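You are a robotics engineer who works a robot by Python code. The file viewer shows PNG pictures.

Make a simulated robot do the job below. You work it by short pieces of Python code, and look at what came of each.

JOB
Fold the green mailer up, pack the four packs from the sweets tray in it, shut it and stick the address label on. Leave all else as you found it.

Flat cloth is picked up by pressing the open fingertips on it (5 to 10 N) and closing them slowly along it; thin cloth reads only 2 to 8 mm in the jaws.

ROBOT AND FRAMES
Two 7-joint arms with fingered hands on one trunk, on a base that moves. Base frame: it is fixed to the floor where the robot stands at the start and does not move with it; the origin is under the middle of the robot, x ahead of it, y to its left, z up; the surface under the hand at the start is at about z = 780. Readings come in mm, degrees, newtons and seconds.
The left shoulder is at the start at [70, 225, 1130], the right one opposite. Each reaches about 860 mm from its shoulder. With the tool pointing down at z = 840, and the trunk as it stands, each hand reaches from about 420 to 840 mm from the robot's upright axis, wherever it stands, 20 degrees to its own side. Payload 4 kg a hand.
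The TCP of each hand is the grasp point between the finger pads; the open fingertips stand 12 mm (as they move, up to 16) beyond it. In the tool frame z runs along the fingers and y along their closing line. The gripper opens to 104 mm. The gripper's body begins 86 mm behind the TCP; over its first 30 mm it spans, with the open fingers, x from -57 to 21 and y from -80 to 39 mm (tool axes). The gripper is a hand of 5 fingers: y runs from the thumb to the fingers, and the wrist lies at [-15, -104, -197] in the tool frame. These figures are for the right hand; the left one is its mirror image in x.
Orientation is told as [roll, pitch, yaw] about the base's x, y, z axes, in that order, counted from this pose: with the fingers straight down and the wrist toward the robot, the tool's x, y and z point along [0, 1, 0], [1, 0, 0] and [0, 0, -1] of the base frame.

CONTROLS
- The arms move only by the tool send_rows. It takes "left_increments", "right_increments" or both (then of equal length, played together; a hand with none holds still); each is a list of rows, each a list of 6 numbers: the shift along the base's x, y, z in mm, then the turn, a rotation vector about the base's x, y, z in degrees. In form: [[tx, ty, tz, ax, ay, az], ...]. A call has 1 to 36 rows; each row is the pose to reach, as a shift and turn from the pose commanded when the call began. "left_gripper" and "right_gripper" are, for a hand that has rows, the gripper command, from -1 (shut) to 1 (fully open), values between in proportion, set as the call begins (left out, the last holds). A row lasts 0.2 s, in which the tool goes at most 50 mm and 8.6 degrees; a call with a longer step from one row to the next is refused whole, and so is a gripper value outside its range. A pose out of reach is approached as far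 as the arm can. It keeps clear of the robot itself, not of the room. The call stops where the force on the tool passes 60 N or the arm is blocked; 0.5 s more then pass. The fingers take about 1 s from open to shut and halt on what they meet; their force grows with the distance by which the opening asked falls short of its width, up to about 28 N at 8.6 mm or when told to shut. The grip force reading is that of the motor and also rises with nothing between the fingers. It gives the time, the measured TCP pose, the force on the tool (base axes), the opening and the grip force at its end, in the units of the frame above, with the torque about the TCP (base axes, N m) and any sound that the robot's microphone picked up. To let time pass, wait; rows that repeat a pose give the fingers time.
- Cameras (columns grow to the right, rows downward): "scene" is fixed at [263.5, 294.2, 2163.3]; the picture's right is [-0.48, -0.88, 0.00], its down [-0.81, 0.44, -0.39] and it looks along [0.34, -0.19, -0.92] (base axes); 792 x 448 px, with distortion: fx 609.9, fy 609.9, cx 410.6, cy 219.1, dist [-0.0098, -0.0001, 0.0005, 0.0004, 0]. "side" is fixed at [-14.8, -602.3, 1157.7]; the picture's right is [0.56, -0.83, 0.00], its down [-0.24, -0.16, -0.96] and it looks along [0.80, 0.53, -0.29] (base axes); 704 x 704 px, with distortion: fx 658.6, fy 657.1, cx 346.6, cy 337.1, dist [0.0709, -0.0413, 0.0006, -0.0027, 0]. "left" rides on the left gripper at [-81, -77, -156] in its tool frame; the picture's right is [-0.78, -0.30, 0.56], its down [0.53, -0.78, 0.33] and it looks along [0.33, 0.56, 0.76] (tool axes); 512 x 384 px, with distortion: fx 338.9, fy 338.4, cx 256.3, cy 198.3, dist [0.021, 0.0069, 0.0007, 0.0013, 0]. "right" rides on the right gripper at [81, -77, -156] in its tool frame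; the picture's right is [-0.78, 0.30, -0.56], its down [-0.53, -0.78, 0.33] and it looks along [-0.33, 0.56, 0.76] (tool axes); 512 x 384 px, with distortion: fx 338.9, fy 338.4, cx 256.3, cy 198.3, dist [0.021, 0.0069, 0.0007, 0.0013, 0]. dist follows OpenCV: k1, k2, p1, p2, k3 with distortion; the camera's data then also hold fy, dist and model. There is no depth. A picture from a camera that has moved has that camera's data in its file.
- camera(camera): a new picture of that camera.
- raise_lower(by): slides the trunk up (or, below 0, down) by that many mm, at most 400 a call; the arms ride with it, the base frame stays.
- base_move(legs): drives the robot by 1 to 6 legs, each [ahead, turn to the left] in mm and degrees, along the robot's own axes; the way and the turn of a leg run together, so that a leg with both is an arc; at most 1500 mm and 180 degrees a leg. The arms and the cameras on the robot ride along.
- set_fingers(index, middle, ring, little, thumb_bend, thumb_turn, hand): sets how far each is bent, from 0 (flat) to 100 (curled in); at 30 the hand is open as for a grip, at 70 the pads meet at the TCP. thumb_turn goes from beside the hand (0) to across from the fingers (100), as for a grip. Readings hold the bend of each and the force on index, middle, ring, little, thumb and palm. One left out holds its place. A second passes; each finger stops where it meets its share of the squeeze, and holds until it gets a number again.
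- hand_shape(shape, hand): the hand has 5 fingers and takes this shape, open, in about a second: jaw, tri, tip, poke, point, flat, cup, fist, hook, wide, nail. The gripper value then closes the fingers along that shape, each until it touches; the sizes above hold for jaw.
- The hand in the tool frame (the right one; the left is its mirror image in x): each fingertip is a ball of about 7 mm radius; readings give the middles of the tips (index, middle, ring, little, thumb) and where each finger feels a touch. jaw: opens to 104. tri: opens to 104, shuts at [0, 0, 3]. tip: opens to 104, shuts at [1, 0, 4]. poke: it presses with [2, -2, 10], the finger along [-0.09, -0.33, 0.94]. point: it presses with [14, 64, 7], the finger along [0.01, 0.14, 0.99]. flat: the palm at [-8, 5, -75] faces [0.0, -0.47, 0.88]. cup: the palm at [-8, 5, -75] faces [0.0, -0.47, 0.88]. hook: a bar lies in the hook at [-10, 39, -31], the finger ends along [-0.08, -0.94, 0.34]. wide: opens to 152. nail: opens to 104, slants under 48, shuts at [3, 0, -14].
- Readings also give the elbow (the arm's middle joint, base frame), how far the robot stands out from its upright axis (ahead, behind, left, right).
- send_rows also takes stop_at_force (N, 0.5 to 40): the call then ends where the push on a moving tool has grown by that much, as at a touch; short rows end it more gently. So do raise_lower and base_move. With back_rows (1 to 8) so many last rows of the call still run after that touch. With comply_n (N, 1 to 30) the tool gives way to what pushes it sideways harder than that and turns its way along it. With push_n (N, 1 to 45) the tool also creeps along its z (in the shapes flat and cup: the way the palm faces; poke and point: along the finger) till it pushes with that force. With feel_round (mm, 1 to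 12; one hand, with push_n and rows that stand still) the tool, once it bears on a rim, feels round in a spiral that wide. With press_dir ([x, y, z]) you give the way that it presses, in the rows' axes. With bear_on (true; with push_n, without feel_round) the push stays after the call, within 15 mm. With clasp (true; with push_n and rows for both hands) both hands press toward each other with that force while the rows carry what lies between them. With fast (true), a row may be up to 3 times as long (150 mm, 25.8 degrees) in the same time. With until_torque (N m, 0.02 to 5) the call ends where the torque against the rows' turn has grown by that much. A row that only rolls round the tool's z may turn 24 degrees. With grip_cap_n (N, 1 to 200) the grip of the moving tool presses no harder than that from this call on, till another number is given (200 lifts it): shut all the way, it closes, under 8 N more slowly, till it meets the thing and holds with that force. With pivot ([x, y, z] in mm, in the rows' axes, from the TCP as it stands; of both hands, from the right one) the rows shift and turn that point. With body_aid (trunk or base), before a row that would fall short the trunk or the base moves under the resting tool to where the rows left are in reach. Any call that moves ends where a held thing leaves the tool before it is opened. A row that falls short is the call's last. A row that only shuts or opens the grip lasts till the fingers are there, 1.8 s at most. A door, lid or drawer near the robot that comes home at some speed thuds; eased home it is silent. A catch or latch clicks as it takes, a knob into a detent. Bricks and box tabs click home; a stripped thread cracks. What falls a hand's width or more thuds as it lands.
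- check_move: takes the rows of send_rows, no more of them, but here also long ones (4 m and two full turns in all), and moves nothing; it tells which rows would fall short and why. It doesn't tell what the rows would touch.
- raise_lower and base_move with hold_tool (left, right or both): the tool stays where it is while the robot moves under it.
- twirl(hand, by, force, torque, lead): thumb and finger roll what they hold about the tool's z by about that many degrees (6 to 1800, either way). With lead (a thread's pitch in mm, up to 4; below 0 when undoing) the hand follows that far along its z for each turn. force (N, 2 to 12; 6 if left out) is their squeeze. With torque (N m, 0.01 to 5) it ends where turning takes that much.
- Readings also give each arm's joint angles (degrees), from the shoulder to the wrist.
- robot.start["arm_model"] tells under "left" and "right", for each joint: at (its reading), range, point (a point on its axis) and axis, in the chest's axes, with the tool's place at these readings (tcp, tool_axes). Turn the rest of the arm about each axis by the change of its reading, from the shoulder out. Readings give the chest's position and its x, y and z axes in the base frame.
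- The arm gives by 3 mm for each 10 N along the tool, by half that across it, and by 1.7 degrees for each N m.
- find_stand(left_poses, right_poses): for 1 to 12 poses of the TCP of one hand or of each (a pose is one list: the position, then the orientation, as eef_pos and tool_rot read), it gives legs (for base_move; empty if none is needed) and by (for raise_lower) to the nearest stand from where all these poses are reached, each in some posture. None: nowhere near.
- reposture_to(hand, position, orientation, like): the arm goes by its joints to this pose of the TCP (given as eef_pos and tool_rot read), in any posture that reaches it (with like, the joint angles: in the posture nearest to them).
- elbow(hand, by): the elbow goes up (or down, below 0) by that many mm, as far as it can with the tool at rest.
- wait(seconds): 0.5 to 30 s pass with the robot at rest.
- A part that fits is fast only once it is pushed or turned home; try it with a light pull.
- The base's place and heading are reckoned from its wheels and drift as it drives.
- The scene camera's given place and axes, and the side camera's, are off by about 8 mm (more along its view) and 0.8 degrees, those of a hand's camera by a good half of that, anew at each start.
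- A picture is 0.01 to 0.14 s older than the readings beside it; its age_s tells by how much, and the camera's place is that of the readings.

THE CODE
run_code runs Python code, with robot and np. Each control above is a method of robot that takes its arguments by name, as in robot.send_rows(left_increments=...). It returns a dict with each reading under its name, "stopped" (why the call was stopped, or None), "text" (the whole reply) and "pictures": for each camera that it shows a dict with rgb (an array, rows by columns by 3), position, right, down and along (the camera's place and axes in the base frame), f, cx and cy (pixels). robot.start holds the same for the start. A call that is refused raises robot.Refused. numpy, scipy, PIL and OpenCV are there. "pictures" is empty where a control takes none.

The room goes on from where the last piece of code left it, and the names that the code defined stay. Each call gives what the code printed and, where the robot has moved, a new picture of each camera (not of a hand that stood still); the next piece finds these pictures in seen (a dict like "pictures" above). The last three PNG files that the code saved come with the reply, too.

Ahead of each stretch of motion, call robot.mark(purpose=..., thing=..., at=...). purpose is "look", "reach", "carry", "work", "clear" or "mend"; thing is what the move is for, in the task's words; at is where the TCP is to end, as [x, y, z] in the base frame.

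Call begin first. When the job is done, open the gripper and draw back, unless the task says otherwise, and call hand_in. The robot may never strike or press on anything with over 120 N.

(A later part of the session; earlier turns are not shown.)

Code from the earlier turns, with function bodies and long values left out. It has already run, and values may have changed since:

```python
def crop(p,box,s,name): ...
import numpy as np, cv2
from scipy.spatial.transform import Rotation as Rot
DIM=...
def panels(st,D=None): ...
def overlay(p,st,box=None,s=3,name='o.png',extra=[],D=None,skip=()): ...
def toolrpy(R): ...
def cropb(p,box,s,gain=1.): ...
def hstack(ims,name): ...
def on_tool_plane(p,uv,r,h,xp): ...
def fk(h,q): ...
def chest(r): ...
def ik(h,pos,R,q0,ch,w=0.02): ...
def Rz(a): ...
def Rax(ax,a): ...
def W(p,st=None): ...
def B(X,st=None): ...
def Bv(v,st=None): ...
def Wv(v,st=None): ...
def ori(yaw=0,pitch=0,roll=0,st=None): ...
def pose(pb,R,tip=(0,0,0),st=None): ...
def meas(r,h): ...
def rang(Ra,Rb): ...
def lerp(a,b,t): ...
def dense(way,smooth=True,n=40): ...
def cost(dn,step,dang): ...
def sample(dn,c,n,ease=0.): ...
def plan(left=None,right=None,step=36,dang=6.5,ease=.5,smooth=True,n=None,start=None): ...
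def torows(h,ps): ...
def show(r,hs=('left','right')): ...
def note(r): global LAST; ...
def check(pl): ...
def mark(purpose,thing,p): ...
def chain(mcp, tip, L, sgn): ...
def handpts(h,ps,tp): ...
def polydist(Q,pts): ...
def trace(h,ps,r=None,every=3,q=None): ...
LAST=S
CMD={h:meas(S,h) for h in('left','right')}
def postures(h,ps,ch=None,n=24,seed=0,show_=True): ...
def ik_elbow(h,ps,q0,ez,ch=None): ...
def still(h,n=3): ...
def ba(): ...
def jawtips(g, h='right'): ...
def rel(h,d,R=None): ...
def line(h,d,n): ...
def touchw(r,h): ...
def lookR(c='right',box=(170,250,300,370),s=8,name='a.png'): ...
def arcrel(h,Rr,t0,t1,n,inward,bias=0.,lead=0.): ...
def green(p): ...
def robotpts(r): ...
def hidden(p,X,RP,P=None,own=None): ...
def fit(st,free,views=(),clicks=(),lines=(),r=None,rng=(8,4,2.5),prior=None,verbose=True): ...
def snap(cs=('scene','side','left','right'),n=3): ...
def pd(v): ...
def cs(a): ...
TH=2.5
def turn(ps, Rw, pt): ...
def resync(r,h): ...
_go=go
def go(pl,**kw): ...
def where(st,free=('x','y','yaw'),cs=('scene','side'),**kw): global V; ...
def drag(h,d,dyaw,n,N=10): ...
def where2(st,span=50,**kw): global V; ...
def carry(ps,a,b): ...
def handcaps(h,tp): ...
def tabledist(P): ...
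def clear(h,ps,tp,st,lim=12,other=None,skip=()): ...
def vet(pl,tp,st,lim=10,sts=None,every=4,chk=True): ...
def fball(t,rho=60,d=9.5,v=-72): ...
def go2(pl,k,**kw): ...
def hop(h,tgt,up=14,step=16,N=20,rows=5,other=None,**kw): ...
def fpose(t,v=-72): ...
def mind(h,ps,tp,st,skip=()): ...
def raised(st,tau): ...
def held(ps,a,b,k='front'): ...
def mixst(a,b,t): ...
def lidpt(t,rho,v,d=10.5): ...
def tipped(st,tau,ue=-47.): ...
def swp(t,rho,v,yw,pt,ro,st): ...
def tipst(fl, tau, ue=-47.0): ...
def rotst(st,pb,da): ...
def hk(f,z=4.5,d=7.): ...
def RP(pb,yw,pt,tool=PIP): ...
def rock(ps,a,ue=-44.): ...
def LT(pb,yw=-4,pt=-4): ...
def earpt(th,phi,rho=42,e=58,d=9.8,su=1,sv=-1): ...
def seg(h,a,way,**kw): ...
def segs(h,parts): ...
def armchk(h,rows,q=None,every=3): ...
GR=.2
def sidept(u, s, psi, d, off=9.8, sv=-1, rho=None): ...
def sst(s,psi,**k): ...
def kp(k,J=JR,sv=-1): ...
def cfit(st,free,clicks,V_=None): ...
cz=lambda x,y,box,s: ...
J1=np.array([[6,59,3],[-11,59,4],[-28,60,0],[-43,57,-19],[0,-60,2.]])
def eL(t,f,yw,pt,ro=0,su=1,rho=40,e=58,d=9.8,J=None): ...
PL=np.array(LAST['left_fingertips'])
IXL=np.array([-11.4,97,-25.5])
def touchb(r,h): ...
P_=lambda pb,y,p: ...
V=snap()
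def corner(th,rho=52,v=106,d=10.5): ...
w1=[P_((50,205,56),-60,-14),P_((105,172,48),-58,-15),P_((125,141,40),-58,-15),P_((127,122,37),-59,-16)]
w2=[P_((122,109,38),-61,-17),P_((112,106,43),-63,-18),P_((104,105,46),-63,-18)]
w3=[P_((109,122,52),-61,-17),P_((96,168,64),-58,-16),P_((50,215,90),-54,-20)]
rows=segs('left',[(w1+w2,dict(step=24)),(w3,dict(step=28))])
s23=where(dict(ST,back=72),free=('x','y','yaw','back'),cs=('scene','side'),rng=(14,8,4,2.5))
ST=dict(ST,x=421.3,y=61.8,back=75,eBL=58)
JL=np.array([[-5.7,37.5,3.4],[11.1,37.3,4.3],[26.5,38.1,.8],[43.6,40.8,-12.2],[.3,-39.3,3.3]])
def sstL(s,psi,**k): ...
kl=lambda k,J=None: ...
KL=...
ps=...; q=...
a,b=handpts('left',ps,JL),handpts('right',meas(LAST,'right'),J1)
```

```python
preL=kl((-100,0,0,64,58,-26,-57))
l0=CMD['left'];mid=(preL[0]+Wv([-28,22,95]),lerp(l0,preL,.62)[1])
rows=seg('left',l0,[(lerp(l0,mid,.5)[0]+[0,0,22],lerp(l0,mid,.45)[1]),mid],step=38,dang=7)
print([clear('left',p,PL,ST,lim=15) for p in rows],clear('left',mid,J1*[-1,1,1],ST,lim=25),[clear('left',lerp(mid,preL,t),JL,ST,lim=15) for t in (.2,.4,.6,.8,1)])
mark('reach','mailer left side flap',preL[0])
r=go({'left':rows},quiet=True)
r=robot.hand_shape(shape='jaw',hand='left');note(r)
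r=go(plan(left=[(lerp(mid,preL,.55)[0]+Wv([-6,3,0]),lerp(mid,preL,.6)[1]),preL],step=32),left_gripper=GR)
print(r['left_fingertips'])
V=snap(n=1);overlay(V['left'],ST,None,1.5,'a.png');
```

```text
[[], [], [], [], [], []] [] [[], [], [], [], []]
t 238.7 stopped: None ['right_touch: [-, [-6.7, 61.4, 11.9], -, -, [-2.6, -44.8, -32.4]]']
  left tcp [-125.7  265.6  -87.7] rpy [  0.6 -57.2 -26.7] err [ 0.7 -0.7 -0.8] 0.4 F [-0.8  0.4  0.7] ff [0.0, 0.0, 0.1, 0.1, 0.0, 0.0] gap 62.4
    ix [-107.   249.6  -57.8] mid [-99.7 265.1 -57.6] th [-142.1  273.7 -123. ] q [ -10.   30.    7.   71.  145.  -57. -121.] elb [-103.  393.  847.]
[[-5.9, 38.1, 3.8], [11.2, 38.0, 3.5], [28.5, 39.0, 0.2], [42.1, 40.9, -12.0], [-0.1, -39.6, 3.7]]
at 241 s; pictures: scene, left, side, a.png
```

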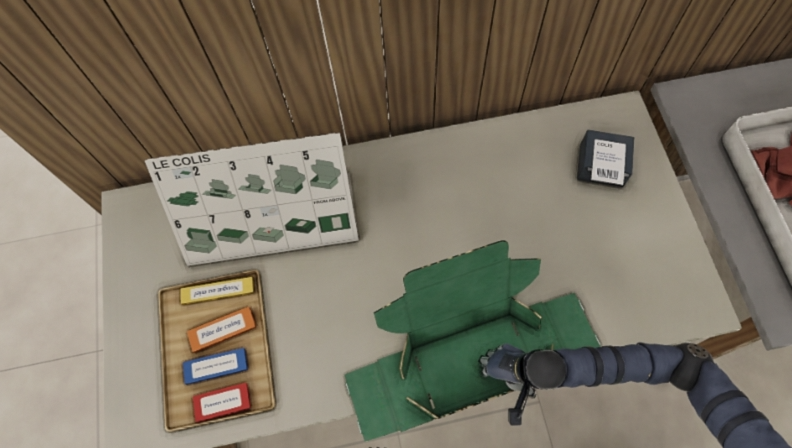

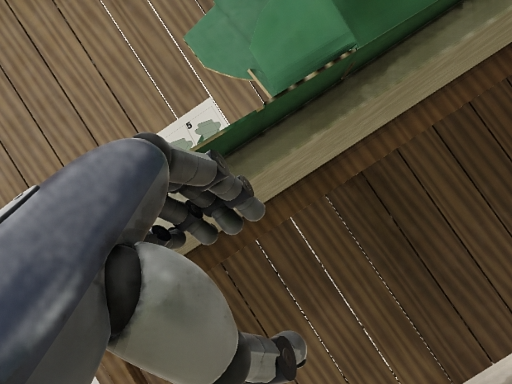

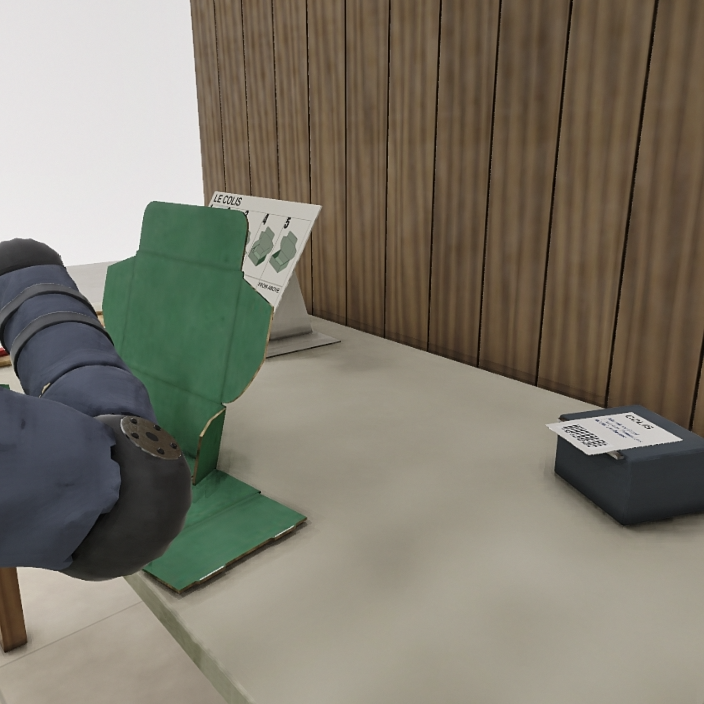

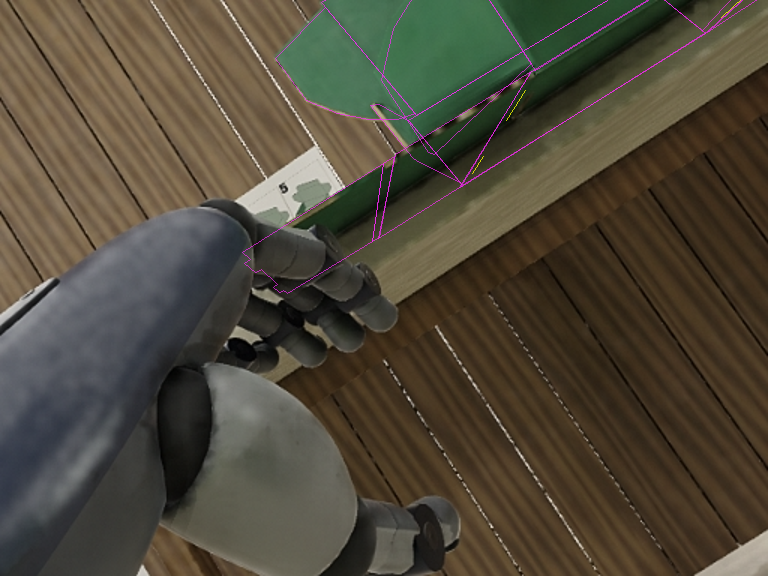

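```python
rows=segs('left',[([kl(KL[0])],dict(step=24)),([kl(k) for k in KL[1:3]],dict(step=18,dang=5))]);print(len(rows))
mark('work','mailer left side wall (fold up)',kl(KL[7])[0])
r=go({'left':rows});print(r['right_contact_force'])
V=snap(n=1);s_=sstL(26,26);overlay(V['scene'],s_,(330,200,660,448),3,'a.png');overlay(V['left'],s_,None,1.5,'b.png');
```

```text
8
t 244.2 stopped: None ['left_touch: [[-12.9, 52.4, -38.2], [6.9, 64.1, -37.6], -, -, -]', 'right_touch: [-, [-8.0, 61.8, 10.9], -, -, [-0.6, -45.3, -31.9]]']
  left tcp [-67.1 253.8 -15.9] rpy [  0.7 -55.3 -35.6] err [-0.3 -0.4 -3.2] 0.5 F [-1.   1.  -2.2] ff [0.9, 1.3, 0.1, 0.0, 0.1, 0.1] gap 62.3
    ix [-50.3 234.6  13.2] mid [-40.7 248.8  13.4] th [-83.  265.1 -50.6] q [  -0.   35.    3.   75.  136.  -56. -104.] elb [-51. 416. 863.]
[-5.7, -4.6, 23.2]
at 247 s; pictures: scene, left, side, a.png, b.png
```

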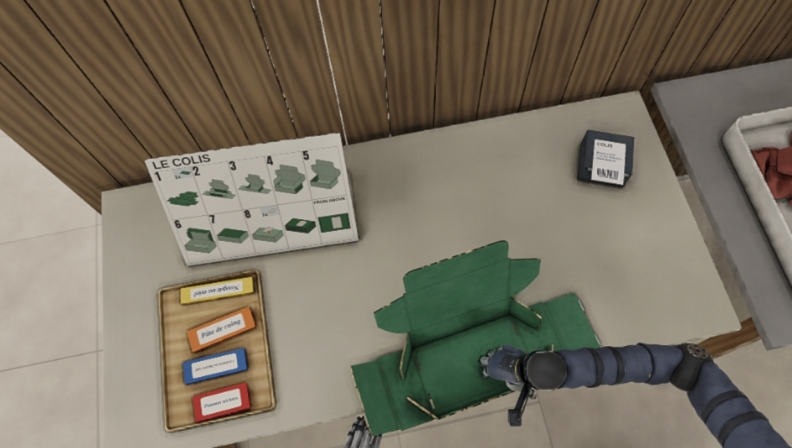

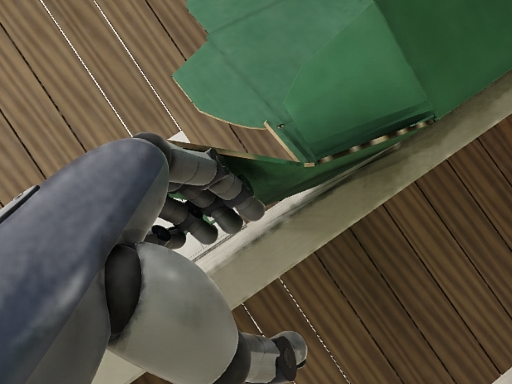

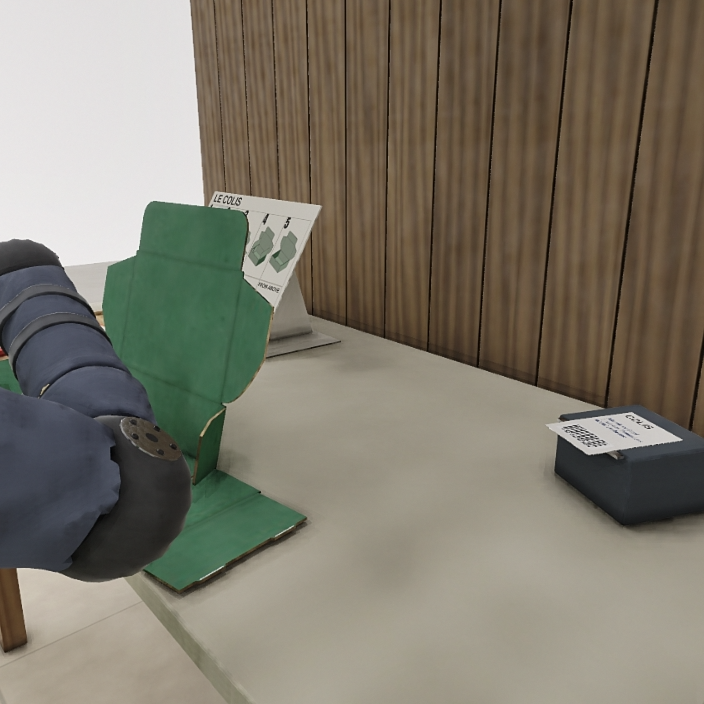

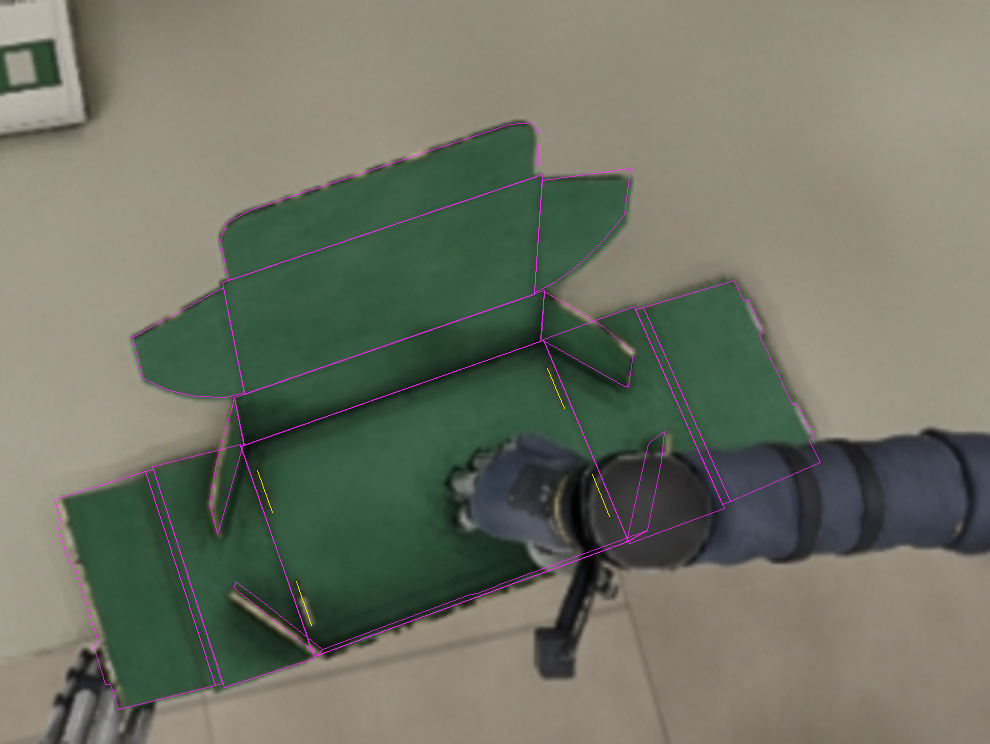

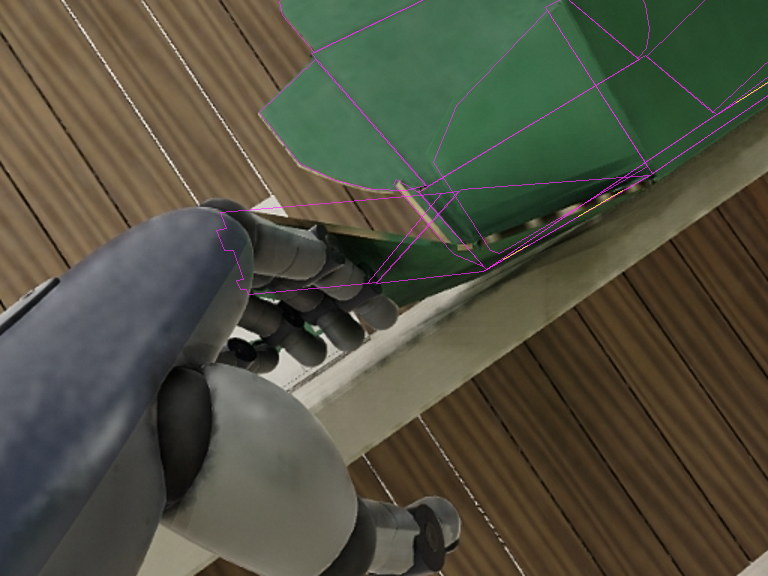

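```python
s_=cfit(dict(ST,sL=5,tL=30),['sL','tL'],[('left','sL2',cz(465,247,(0,0),1.5)),('scene','iL10',cz(120,709,(330,200),3)),('scene','iL1',cz(60,497,(330,200),3))])
m=meas(LAST,'right');CMD['right']=m;ct=np.array([-7.5,61.8,11.])
def hturn(m,da,dp):
    a=turn(m,Rot.from_rotvec(np.radians(dp)*m[1][:,0]).as_matrix(),ct);return turn(a,Rz(da),ct)
print(toolrpy(hturn(m,0,4)[1]))
rows=[hturn(m,-a,4*a/33) for a in (3,9,15.5,22,27.5,31.5,33)]
mark('work','mailer front wall (let it lean)',rows[-1][0])
r=go({'right':rows},push_n=23,press_dir=[0,0,-1],bear_on=True);resync(r,'right');show(r,('left',));print(touchb(r,'right'))
V=snap(n=1);overlay(V['scene'],dict(ST,sL=20,tL=12,front=73),(330,200,660,448),3,'a.png');overlay(V['left'],dict(ST,sL=20,tL=12,front=73),None,1.5,'b.png');
```

```text
{'sL': np.float64(11.4), 'tL': np.float64(26.5)} res [ 8.2 -3.6  0.8 -0.  -0.4  0.7]
[-1.13 22.3  31.52]
t 249.5 stopped: None ['left_touch: [-, [5.6, 64.9, -39.1], -, -, -]', 'right_touch: [-, [-7.5, 60.8, 10.8], -, -, -]']
  right tcp [-70.8 -21.3  33.1] rpy [-0.2 22.1  7.4] err [ 1.1 -0.2  6.8] 2.2 F [-1.2 -2.6 24.6] ff [0.1, 24.6, 0.1, 0.0, 0.1, 0.0] gap 97.0
    ix [-19.3  -8.5   8.1] mid [-16.8 -25.5   7.5] th [-125.6  -28.6   54. ] q [  54.    4.  -62.   89.   37. -104.   65.] elb [ 206. -233.  948.]
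t 249.5 stopped: None ['left_touch: [-, [5.6, 64.9, -39.1], -, -, -]', 'right_touch: [-, [-7.5, 60.8, 10.8], -, -, -]']
  left tcp [-66.8 254.2 -15.7] rpy [  0.5 -55.4 -35.2] err [-0.1 -0.  -3. ] 0.5 F [-0.3  1.  -1.3] ff [0.0, 1.2, 0.1, 0.0, 0.1, 0.0] gap 63.4
    ix [-49.8 234.6  13.9] mid [-40.4 249.1  14. ] th [-82.7 265.4 -50.4] q [  -0.   35.    3.   75.  136.  -56. -104.] elb [-51. 416. 863.]
[None, array([-18. , -22. ,   0.2]), None, None, None]
at 252 s; pictures: scene, right, side, a.png, b.png
```

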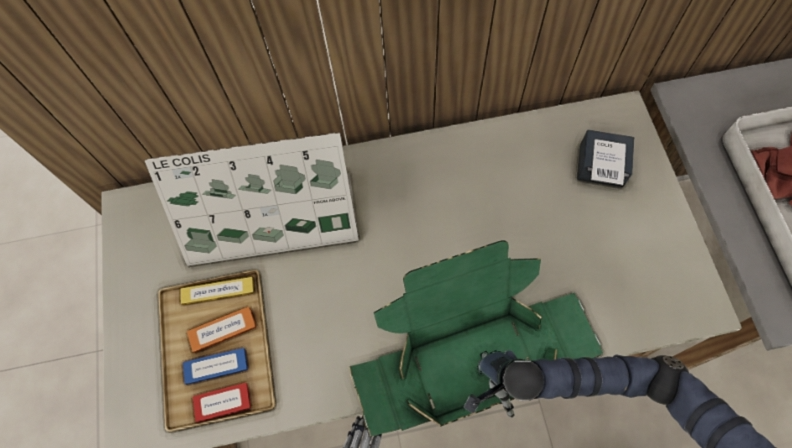

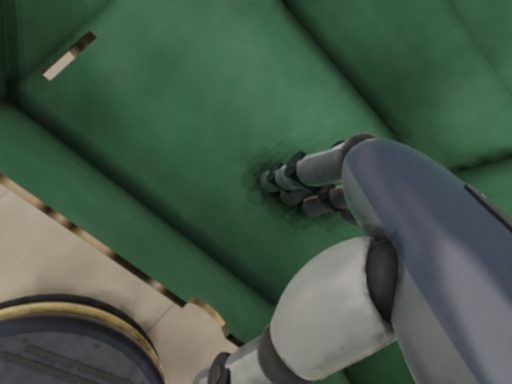

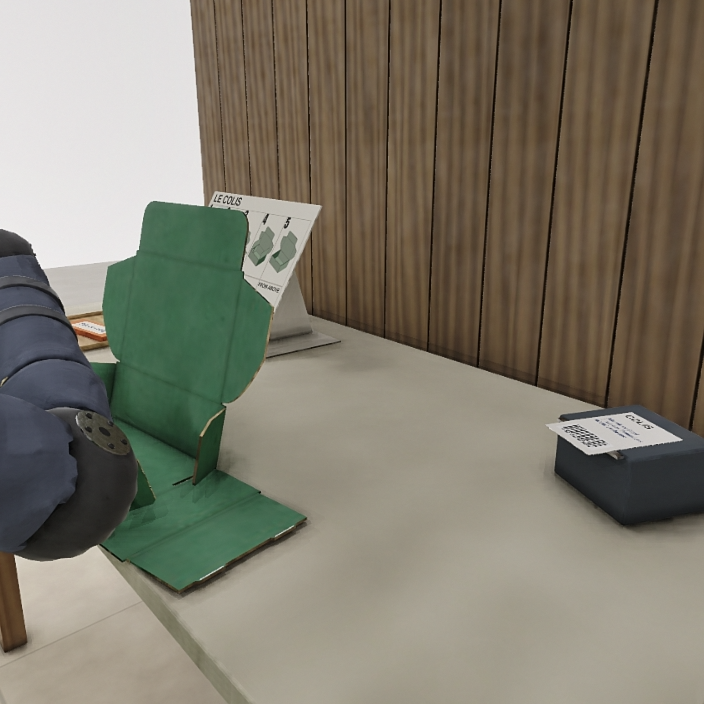

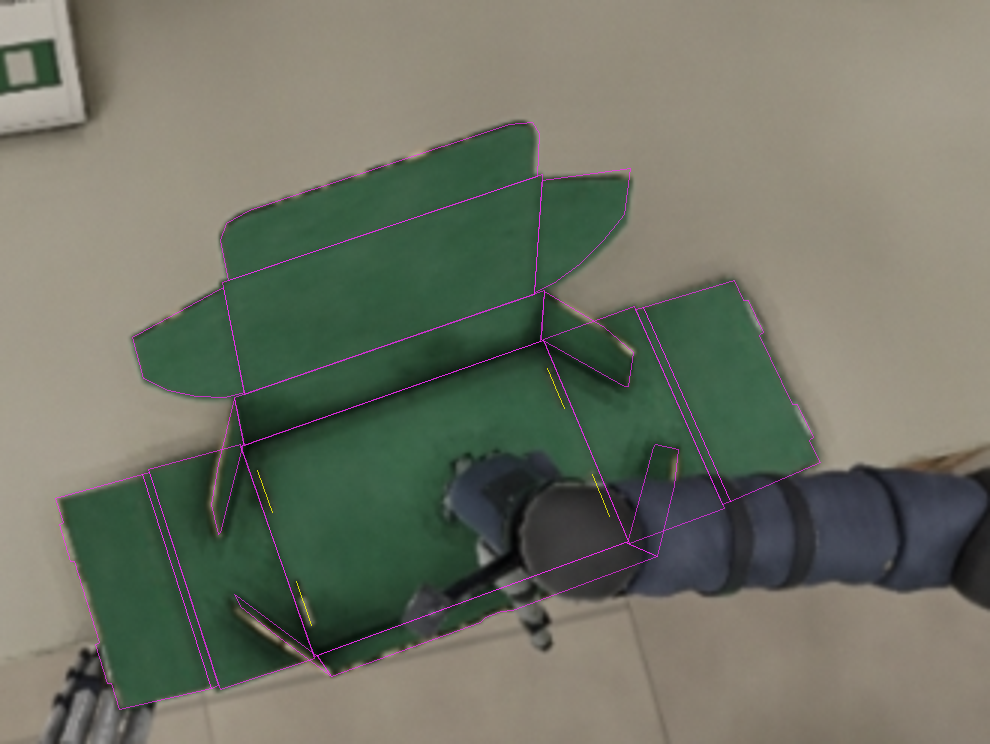

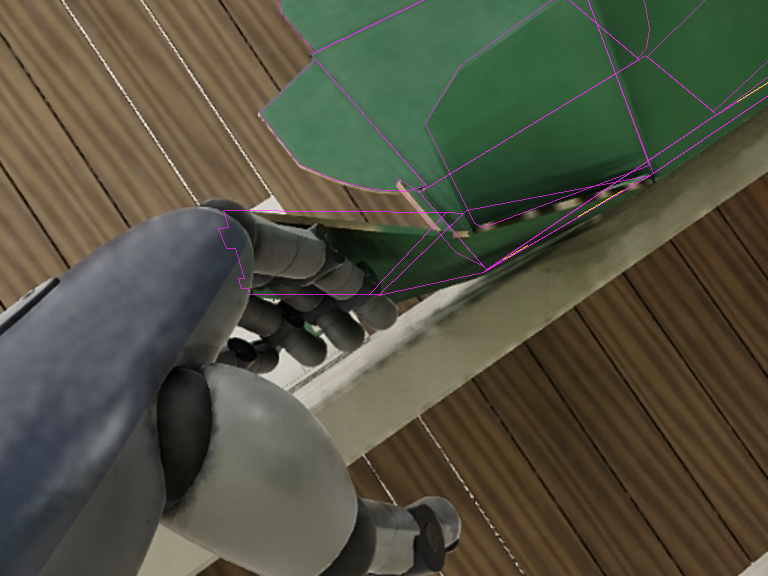

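```python
ST['front']=73
def sidept(u,s,psi,d,off=9.8,sv=-1,rho=None):
    c,sn=cs(s);cm,sm=cs((s+psi)/2);h=np.array([125+76.8*c+6.5*cm,76.8*sn+6.5*sm]);c2,s2_=cs(psi)
    p=h+d*np.array([c2,s2_])+off*np.array([s2_,-c2]);return np.array([u,sv*p[0],p[1]])
def sstX(s,psi,sd='L',**k):
    t=(psi-s)/2;e=max(57,min(90,s+5));o=dict(ST);o.update({'s'+sd:s,'t'+sd:t,'i'+sd:t,'eF'+sd:e,'eB'+sd:e});o.update(k);return o
def pdist(h,ps,J,st,k):
    P,rad,nm=handpts(h,ps,J);M,pts,fl=panels(st)[k];q_=(P-M[:3,3])@M[:3,:3]+[0,0,TH/2];d=polydist(q_,pts)-rad-TH/2;i=d.argmin();return d[i],nm[i]
print(pdist('left',meas(LAST,'left'),JL,sstX(14,34),'iL'),clear('left',meas(LAST,'left'),JL,sstX(14,34)))
def onpanel(h,u,s,psi,d,yw,pt,J,gap=-.5):
    sd='L' if h=='left' else 'R';sv=1 if h=='left' else -1;st=sstX(s,psi,sd)
    for off in np.arange(60,0,-.5):
        ps=pose(sidept(u,s,psi,d,off,sv),ori(yw,pt),J[1]);x,n=pdist(h,ps,J,st,'i'+sd)
        if x<gap: return ps,off,n
KL=[(-37,26,47,42,-42,-53),(-32,40,63,44,-51,-50),(-25,55,80,46,-62,-47),(-17,70,97,48,-72,-45),(-10,82,112,49,-80,-44)]
wayS=[]
for k in KL:
    ps,off,n=onpanel('left',*k,JL);wayS.append(ps);print(k,off,n,B(ps[0]+ps[1]@JL[1]).round(),clear('left',ps,JL,sstX(k[1],k[2]),lim=12))
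```

```text
(np.float64(-10.154422306593242), 'ixP') ['ixP-iL:-8']
(-37, 26, 47, 42, -42, -53) 35.0 ixP [-37. 253.  44.] ['ixP-iL:2']
(-32, 40, 63, 44, -51, -50) 25.0 ixP [-32. 230.  82.] ['ixP-iL:2']
(-25, 55, 80, 46, -62, -47) 19.0 ix [-25. 198. 111.] ['ix-iL:2']
(-17, 70, 97, 48, -72, -45) 16.0 ix [-17. 162. 128.] ['ix-iL:2']
(-10, 82, 112, 49, -80, -44) 13.5 ix [-10. 129. 133.] ['ix-iL:2']
at 252 s; pictures: none, as the robot has not moved
```

```python
def pdist(h,ps,J,st,k):
    P,rad,nm=handpts(h,ps,J);M,pts,fl=panels(st)[k];d=polydist((P-M[:3,3])@M[:3,:3],pts)-rad;i=d.argmin();return d[i],nm[i]
wayS=[onpanel('left',*k,JL,gap=0)[0] for k in KL]
rows=seg('left',CMD['left'],wayS,step=18,dang=5);print(len(rows))
mark('work','mailer left side wall (fold up)',rows[-1][0])
r=go({'left':rows});print(r['right_contact_force'],touchb(r,'left'))
V=snap(n=1);s_=sstX(82,112,back=68,front=68);overlay(V['scene'],s_,(330,200,660,448),3,'a.png');hstack([overlay(V['left'],s_,None,1.5,None),overlay(V['right'],s_,None,1.5,None)],'c.png')
```

```text
12
t 256.6 stopped: None ['left_touch: [[-10.3, 41.8, 12.2], -, -, -, -]', 'right_touch: [-, [-8.2, 62.2, 11.4], -, -, [0.7, -47.1, -19.8]]']
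  left tcp [-24.2 153.8 108.3] rpy [  0.4 -44.5 -80.4] err [ 1.9 -0.8 -1.1] 0.6 F [-0.5  1.5  0.2] ff [1.3, 0.0, 0.0, 0.1, 0.0, 0.0] gap 63.3
    ix [-25.2 122.8 132.6] mid [ -8.4 126.1 132.2] th [-28.6 179.1  77.9] q [ 42.  38. -25.  62. 126. -89. -85.] elb [122. 416. 945.]
[-1.8, -1.2, 21.9] [array([-27.9, 114.2, 128.8]), None, None, None, None]
at 259 s; pictures: scene, left, side, a.png, c.png
```

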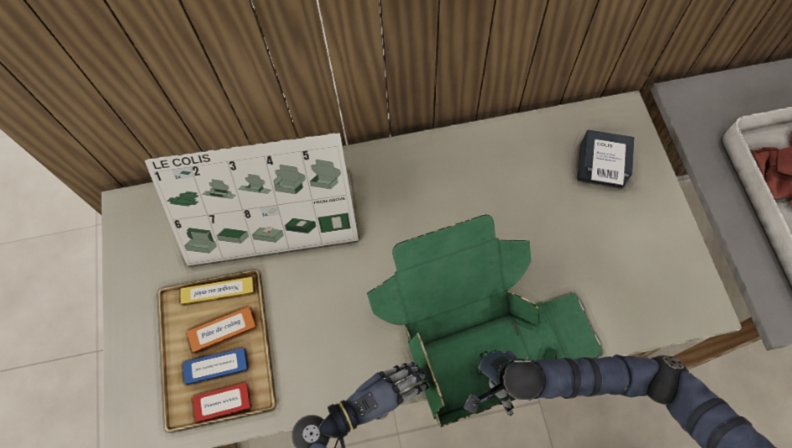

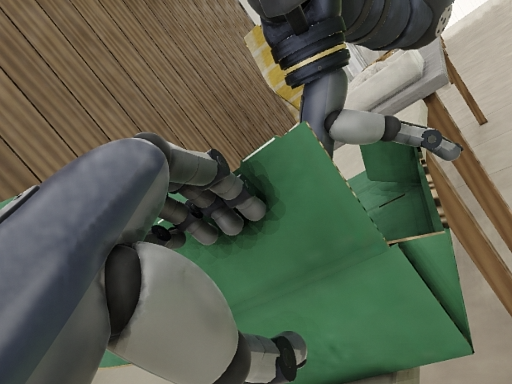

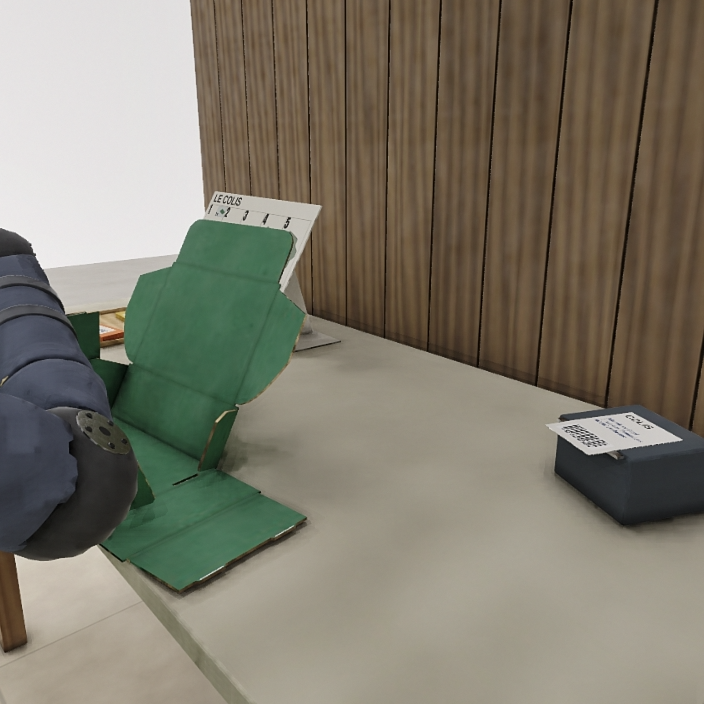

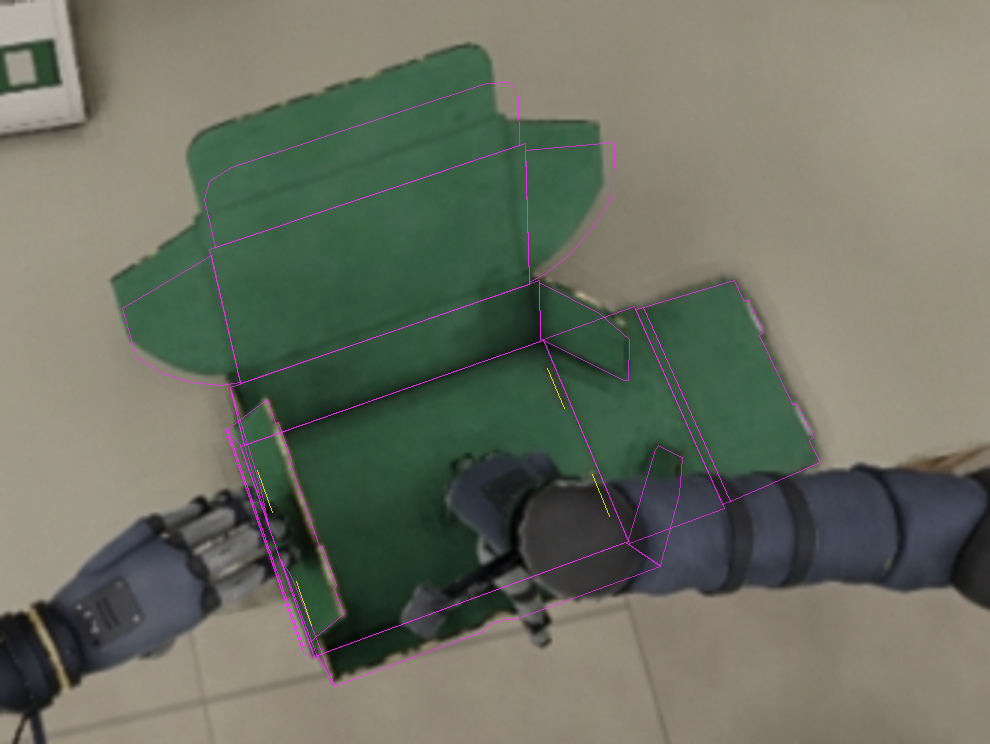

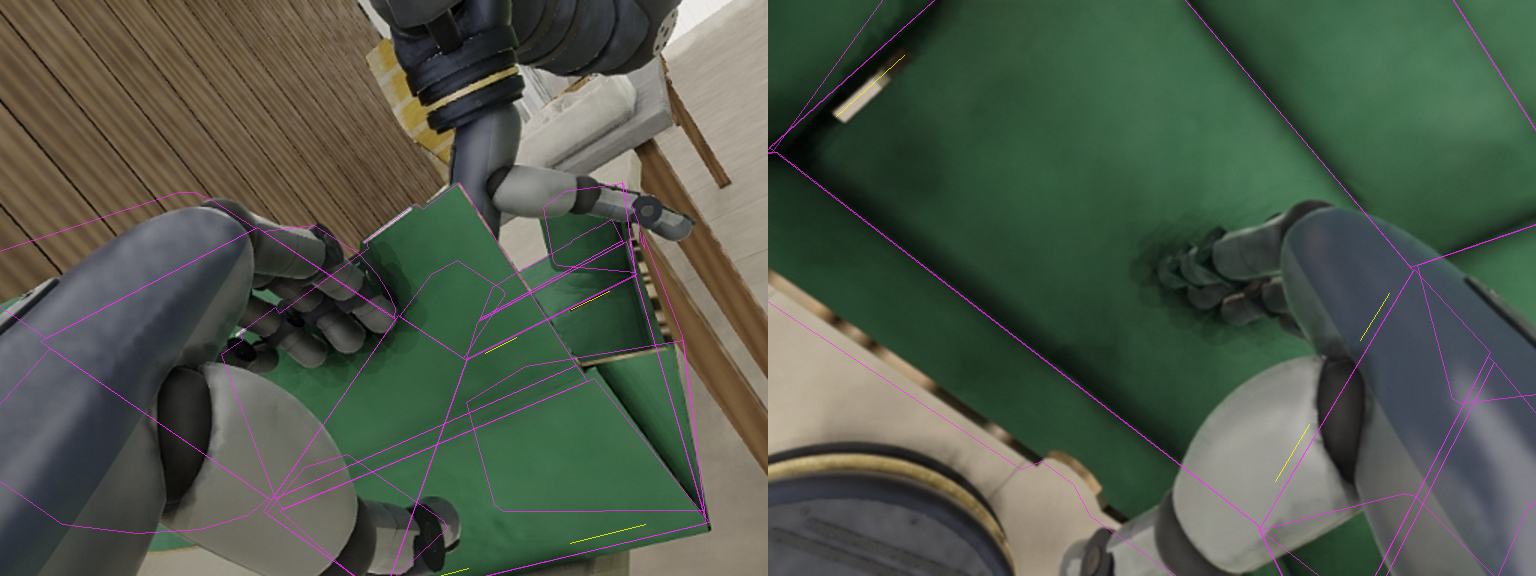

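```python
import inspect, time
V=snap()
crop(V['scene'],(250,150,600,448),3,'a.png')
crop(V['side'],(100,200,704,650),1.8,'b.png')
hstack([cropb(V['left'],(0,0,512,384),1.6,1.2),cropb(V['right'],(0,0,512,384),1.6,1.2)],'c.png')
show(LAST)
print(CMD)
print(DIM)
```

```text
t 256.6 stopped: None ['left_touch: [[-10.3, 41.8, 12.2], -, -, -, -]', 'right_touch: [-, [-8.2, 62.2, 11.4], -, -, [0.7, -47.1, -19.8]]']
  left tcp [-24.2 153.8 108.3] rpy [  0.4 -44.5 -80.4] err [ 1.9 -0.8 -1.1] 0.6 F [-0.5  1.5  0.2] ff [1.3, 0.0, 0.0, 0.1, 0.0, 0.0] gap 63.3
    ix [-25.2 122.8 132.6] mid [ -8.4 126.1 132.2] th [-28.6 179.1  77.9] q [ 42.  38. -25.  62. 126. -89. -85.] elb [122. 416. 945.]
  right tcp [-72.2 -20.5  34.7] rpy [-0.3 22.5  7.4] err [-0.3  0.6  8.4] 1.8 F [-1.6 -1.5 21.9] ff [0.0, 21.9, 0.0, 0.0, 0.8, 0.1] gap 94.4
    ix [-20.8  -7.8   9.3] mid [-18.4 -24.8   8.8] th [-124.9  -25.9   54.9] q [  54.    4.  -61.   89.   37. -104.   65.] elb [ 206. -233.  943.]
{'left': (array([418.47, 218.6 , 892.43]), array([[ 1.  ,  0.02,  0.02],
       [ 0.03, -0.72, -0.69],
       [-0.  ,  0.69, -0.72]])), 'right': (array([347.09,  51.67, 809.32]), array([[ 0.01,  0.91, -0.41],
       [ 1.  , -0.01,  0.01],
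       [ 0.01, -0.41, -0.91]]))}
{'a': np.float64(81.41168368370425), 'b': np.float64(125.04440495692475), 'bw': np.float64(122.58423864209759), 'Hf': np.float64(76.23425417786545), 'Hb': np.float64(77.64129852872104), 'E': np.float64(76.19452683132313), 'Hs': np.float64(76.84293042045655), 'T': np.float64(6.48674087964893), 'Hi': np.float64(75.64537825805984), 'ai0': np.float64(79.83681082644836), 'ai1': np.float64(75.5945258935925), 'L': np.float64(158.6079834629012), 'bl': np.float64(114.53083564075764), 'W': np.float64(67.40056935615239), 'K': np.float64(71.85312974380354), 'bk': np.float64(110.77357502169711), 'sv': np.float64(119.04794168120799), 'su0': np.float64(26.75759324228471), 'su1': np.float64(59.77441198457633), 'w1': np.float64(70.53656359522638), 'w2': np.float64(128.41823673120314), 'w3': np.float64(151.68994057025188), 'e1': np.float64(50.88779346671833), 'e2': np.float64(4.914879475541407), 'e3': np.float64(17.962564182311798)}
at 267 s; pictures: a.png, b.png, c.png
```

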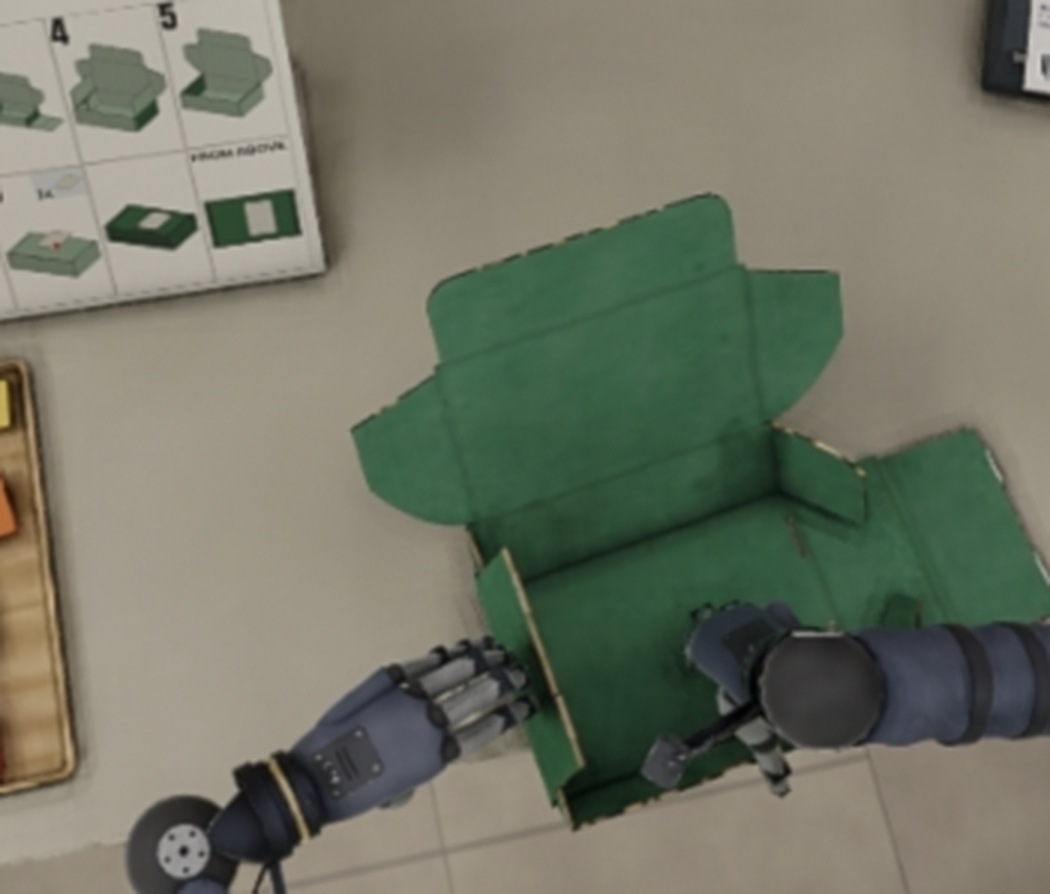

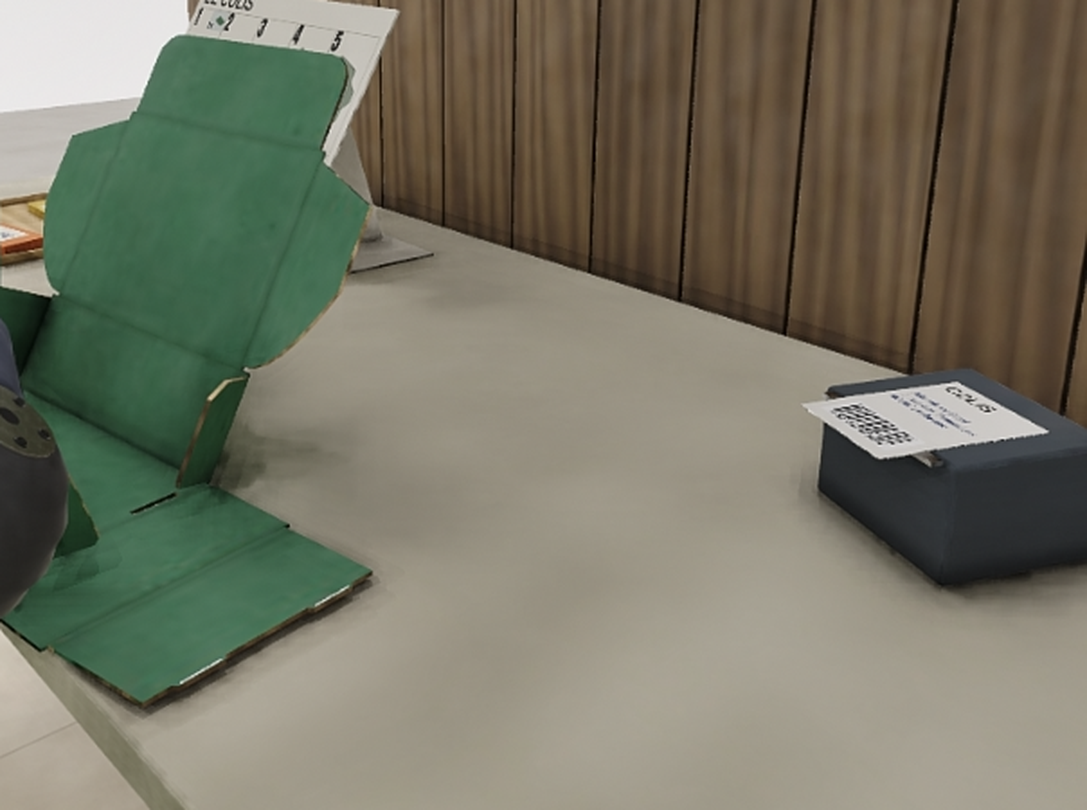

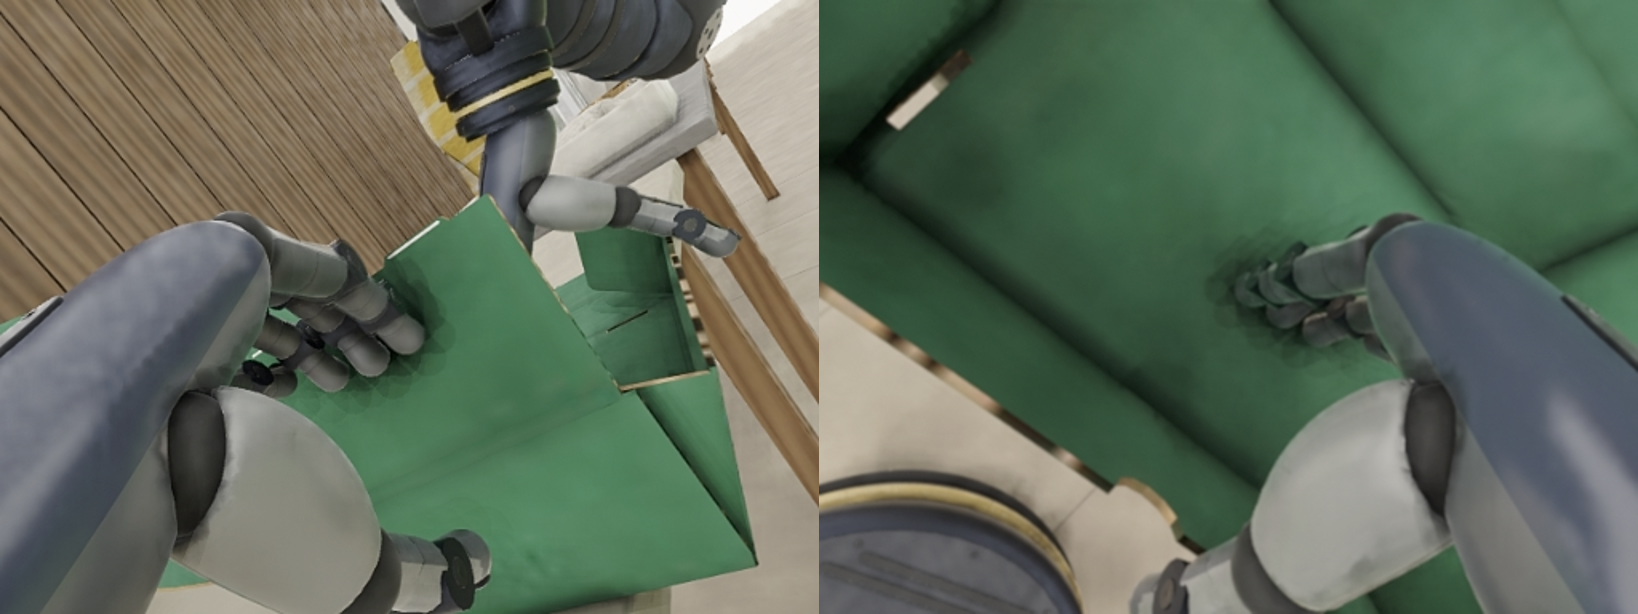

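```python
ST.update(front=71,back=59)
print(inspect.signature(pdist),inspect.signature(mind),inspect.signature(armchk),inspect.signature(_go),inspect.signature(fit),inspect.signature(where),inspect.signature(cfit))
print('ct',ct)
m=meas(LAST,'right')
rowsR=[hturn(m,a,-4*a/33) for a in (3,9,15.5,22,27.5,31.5,33)]
for ps in rowsR[::2]:
    print(B(ps[0]).round(1),toolrpy(ps[1]).round(1) if hasattr(toolrpy(ps[1]),'round') else toolrpy(ps[1]),[B(ps[0]+ps[1]@t).round(0) for t in (J1[0],J1[1],J1[4])])
for (u,s,psi,d,yw,pt) in ((-3,88,128,50,-85,-43),(2,90,145,49,-89,-40),(4,90,163,48,-90,-35),(4,90,180,47,-90,-29)):
    ps,off,n=onpanel('left',u,s,psi,d,yw,pt,JL)
    print(psi,off,n,B(ps[0]).round(1),[B(ps[0]+ps[1]@t).round(0) for t in JL])
    print('   ',clear('left',ps,JL,sstX(s,psi,front=88),lim=8))
print(JL)
```

```text
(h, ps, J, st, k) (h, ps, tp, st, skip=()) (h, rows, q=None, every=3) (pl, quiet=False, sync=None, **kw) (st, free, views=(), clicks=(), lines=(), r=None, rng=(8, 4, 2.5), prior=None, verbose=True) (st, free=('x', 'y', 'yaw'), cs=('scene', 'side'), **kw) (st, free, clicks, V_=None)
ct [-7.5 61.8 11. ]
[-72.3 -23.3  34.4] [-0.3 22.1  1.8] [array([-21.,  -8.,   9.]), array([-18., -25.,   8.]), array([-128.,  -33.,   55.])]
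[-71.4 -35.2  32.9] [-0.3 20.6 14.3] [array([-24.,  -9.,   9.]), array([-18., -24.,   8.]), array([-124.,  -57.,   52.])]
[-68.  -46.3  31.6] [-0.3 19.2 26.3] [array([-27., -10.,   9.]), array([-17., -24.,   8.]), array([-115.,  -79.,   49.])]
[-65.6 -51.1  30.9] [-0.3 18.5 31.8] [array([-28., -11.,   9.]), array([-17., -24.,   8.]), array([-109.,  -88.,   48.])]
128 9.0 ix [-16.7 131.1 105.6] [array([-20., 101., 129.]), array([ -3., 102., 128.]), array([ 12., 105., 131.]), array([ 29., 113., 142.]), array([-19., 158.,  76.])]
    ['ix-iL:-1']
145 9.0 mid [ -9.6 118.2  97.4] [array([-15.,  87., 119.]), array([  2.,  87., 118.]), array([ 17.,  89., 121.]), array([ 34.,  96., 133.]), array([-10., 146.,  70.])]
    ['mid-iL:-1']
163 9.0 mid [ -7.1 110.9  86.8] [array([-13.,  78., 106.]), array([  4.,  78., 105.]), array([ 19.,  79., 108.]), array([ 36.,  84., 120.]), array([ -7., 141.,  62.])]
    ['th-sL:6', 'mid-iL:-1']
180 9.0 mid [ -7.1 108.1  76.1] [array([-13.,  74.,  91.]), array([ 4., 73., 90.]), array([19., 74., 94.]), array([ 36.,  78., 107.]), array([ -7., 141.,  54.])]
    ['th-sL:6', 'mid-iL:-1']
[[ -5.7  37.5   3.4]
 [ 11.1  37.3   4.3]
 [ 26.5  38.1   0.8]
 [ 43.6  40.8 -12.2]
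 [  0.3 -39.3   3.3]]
at 267 s; pictures: none, as the robot has not moved
```

```python
CMD['right']=m
mark('work','green mailer: front wall upright',rowsR[-1][0])
r=go({'right':rowsR},push_n=23,press_dir=[0,0,-1],bear_on=True)
V=snap()
st=sstX(82,112,front=88)
a=overlay(V['scene'],st,(380,280,560,448),5,None);b=overlay(V['left'],st,None,1.8,None)
hstack([a,b],'a.png')
hstack([cropb(V['scene'],(380,280,560,448),5,1.3),cropb(V['right'],(0,0,512,384),1.8,1.4)],'b.png')
```

```text
t 269.5 stopped: None ['left_touch: [[-10.1, 42.5, 11.9], -, -, -, -]', 'right_touch: [-, [-8.8, 62.7, 11.0], -, -, -]']
  right tcp [-65.5 -50.1  29.2] rpy [-0.4 18.3 40.2] err [0.6 0.5 6.1] 2.0 F [-0.4 -1.2 21.6] ff [0.1, 21.6, 0.0, 0.0, 0.3, 0.0] gap 93.0
    ix [-27.9 -10.4   7.7] mid [-16.8 -22.8   8.1] th [-104.7  -83.5   43.5] q [ 54.  13. -63.  95.  44. -92.  34.] elb [ 200. -282.  950.]
at 271 s; pictures: scene, right, side, a.png, b.png
```

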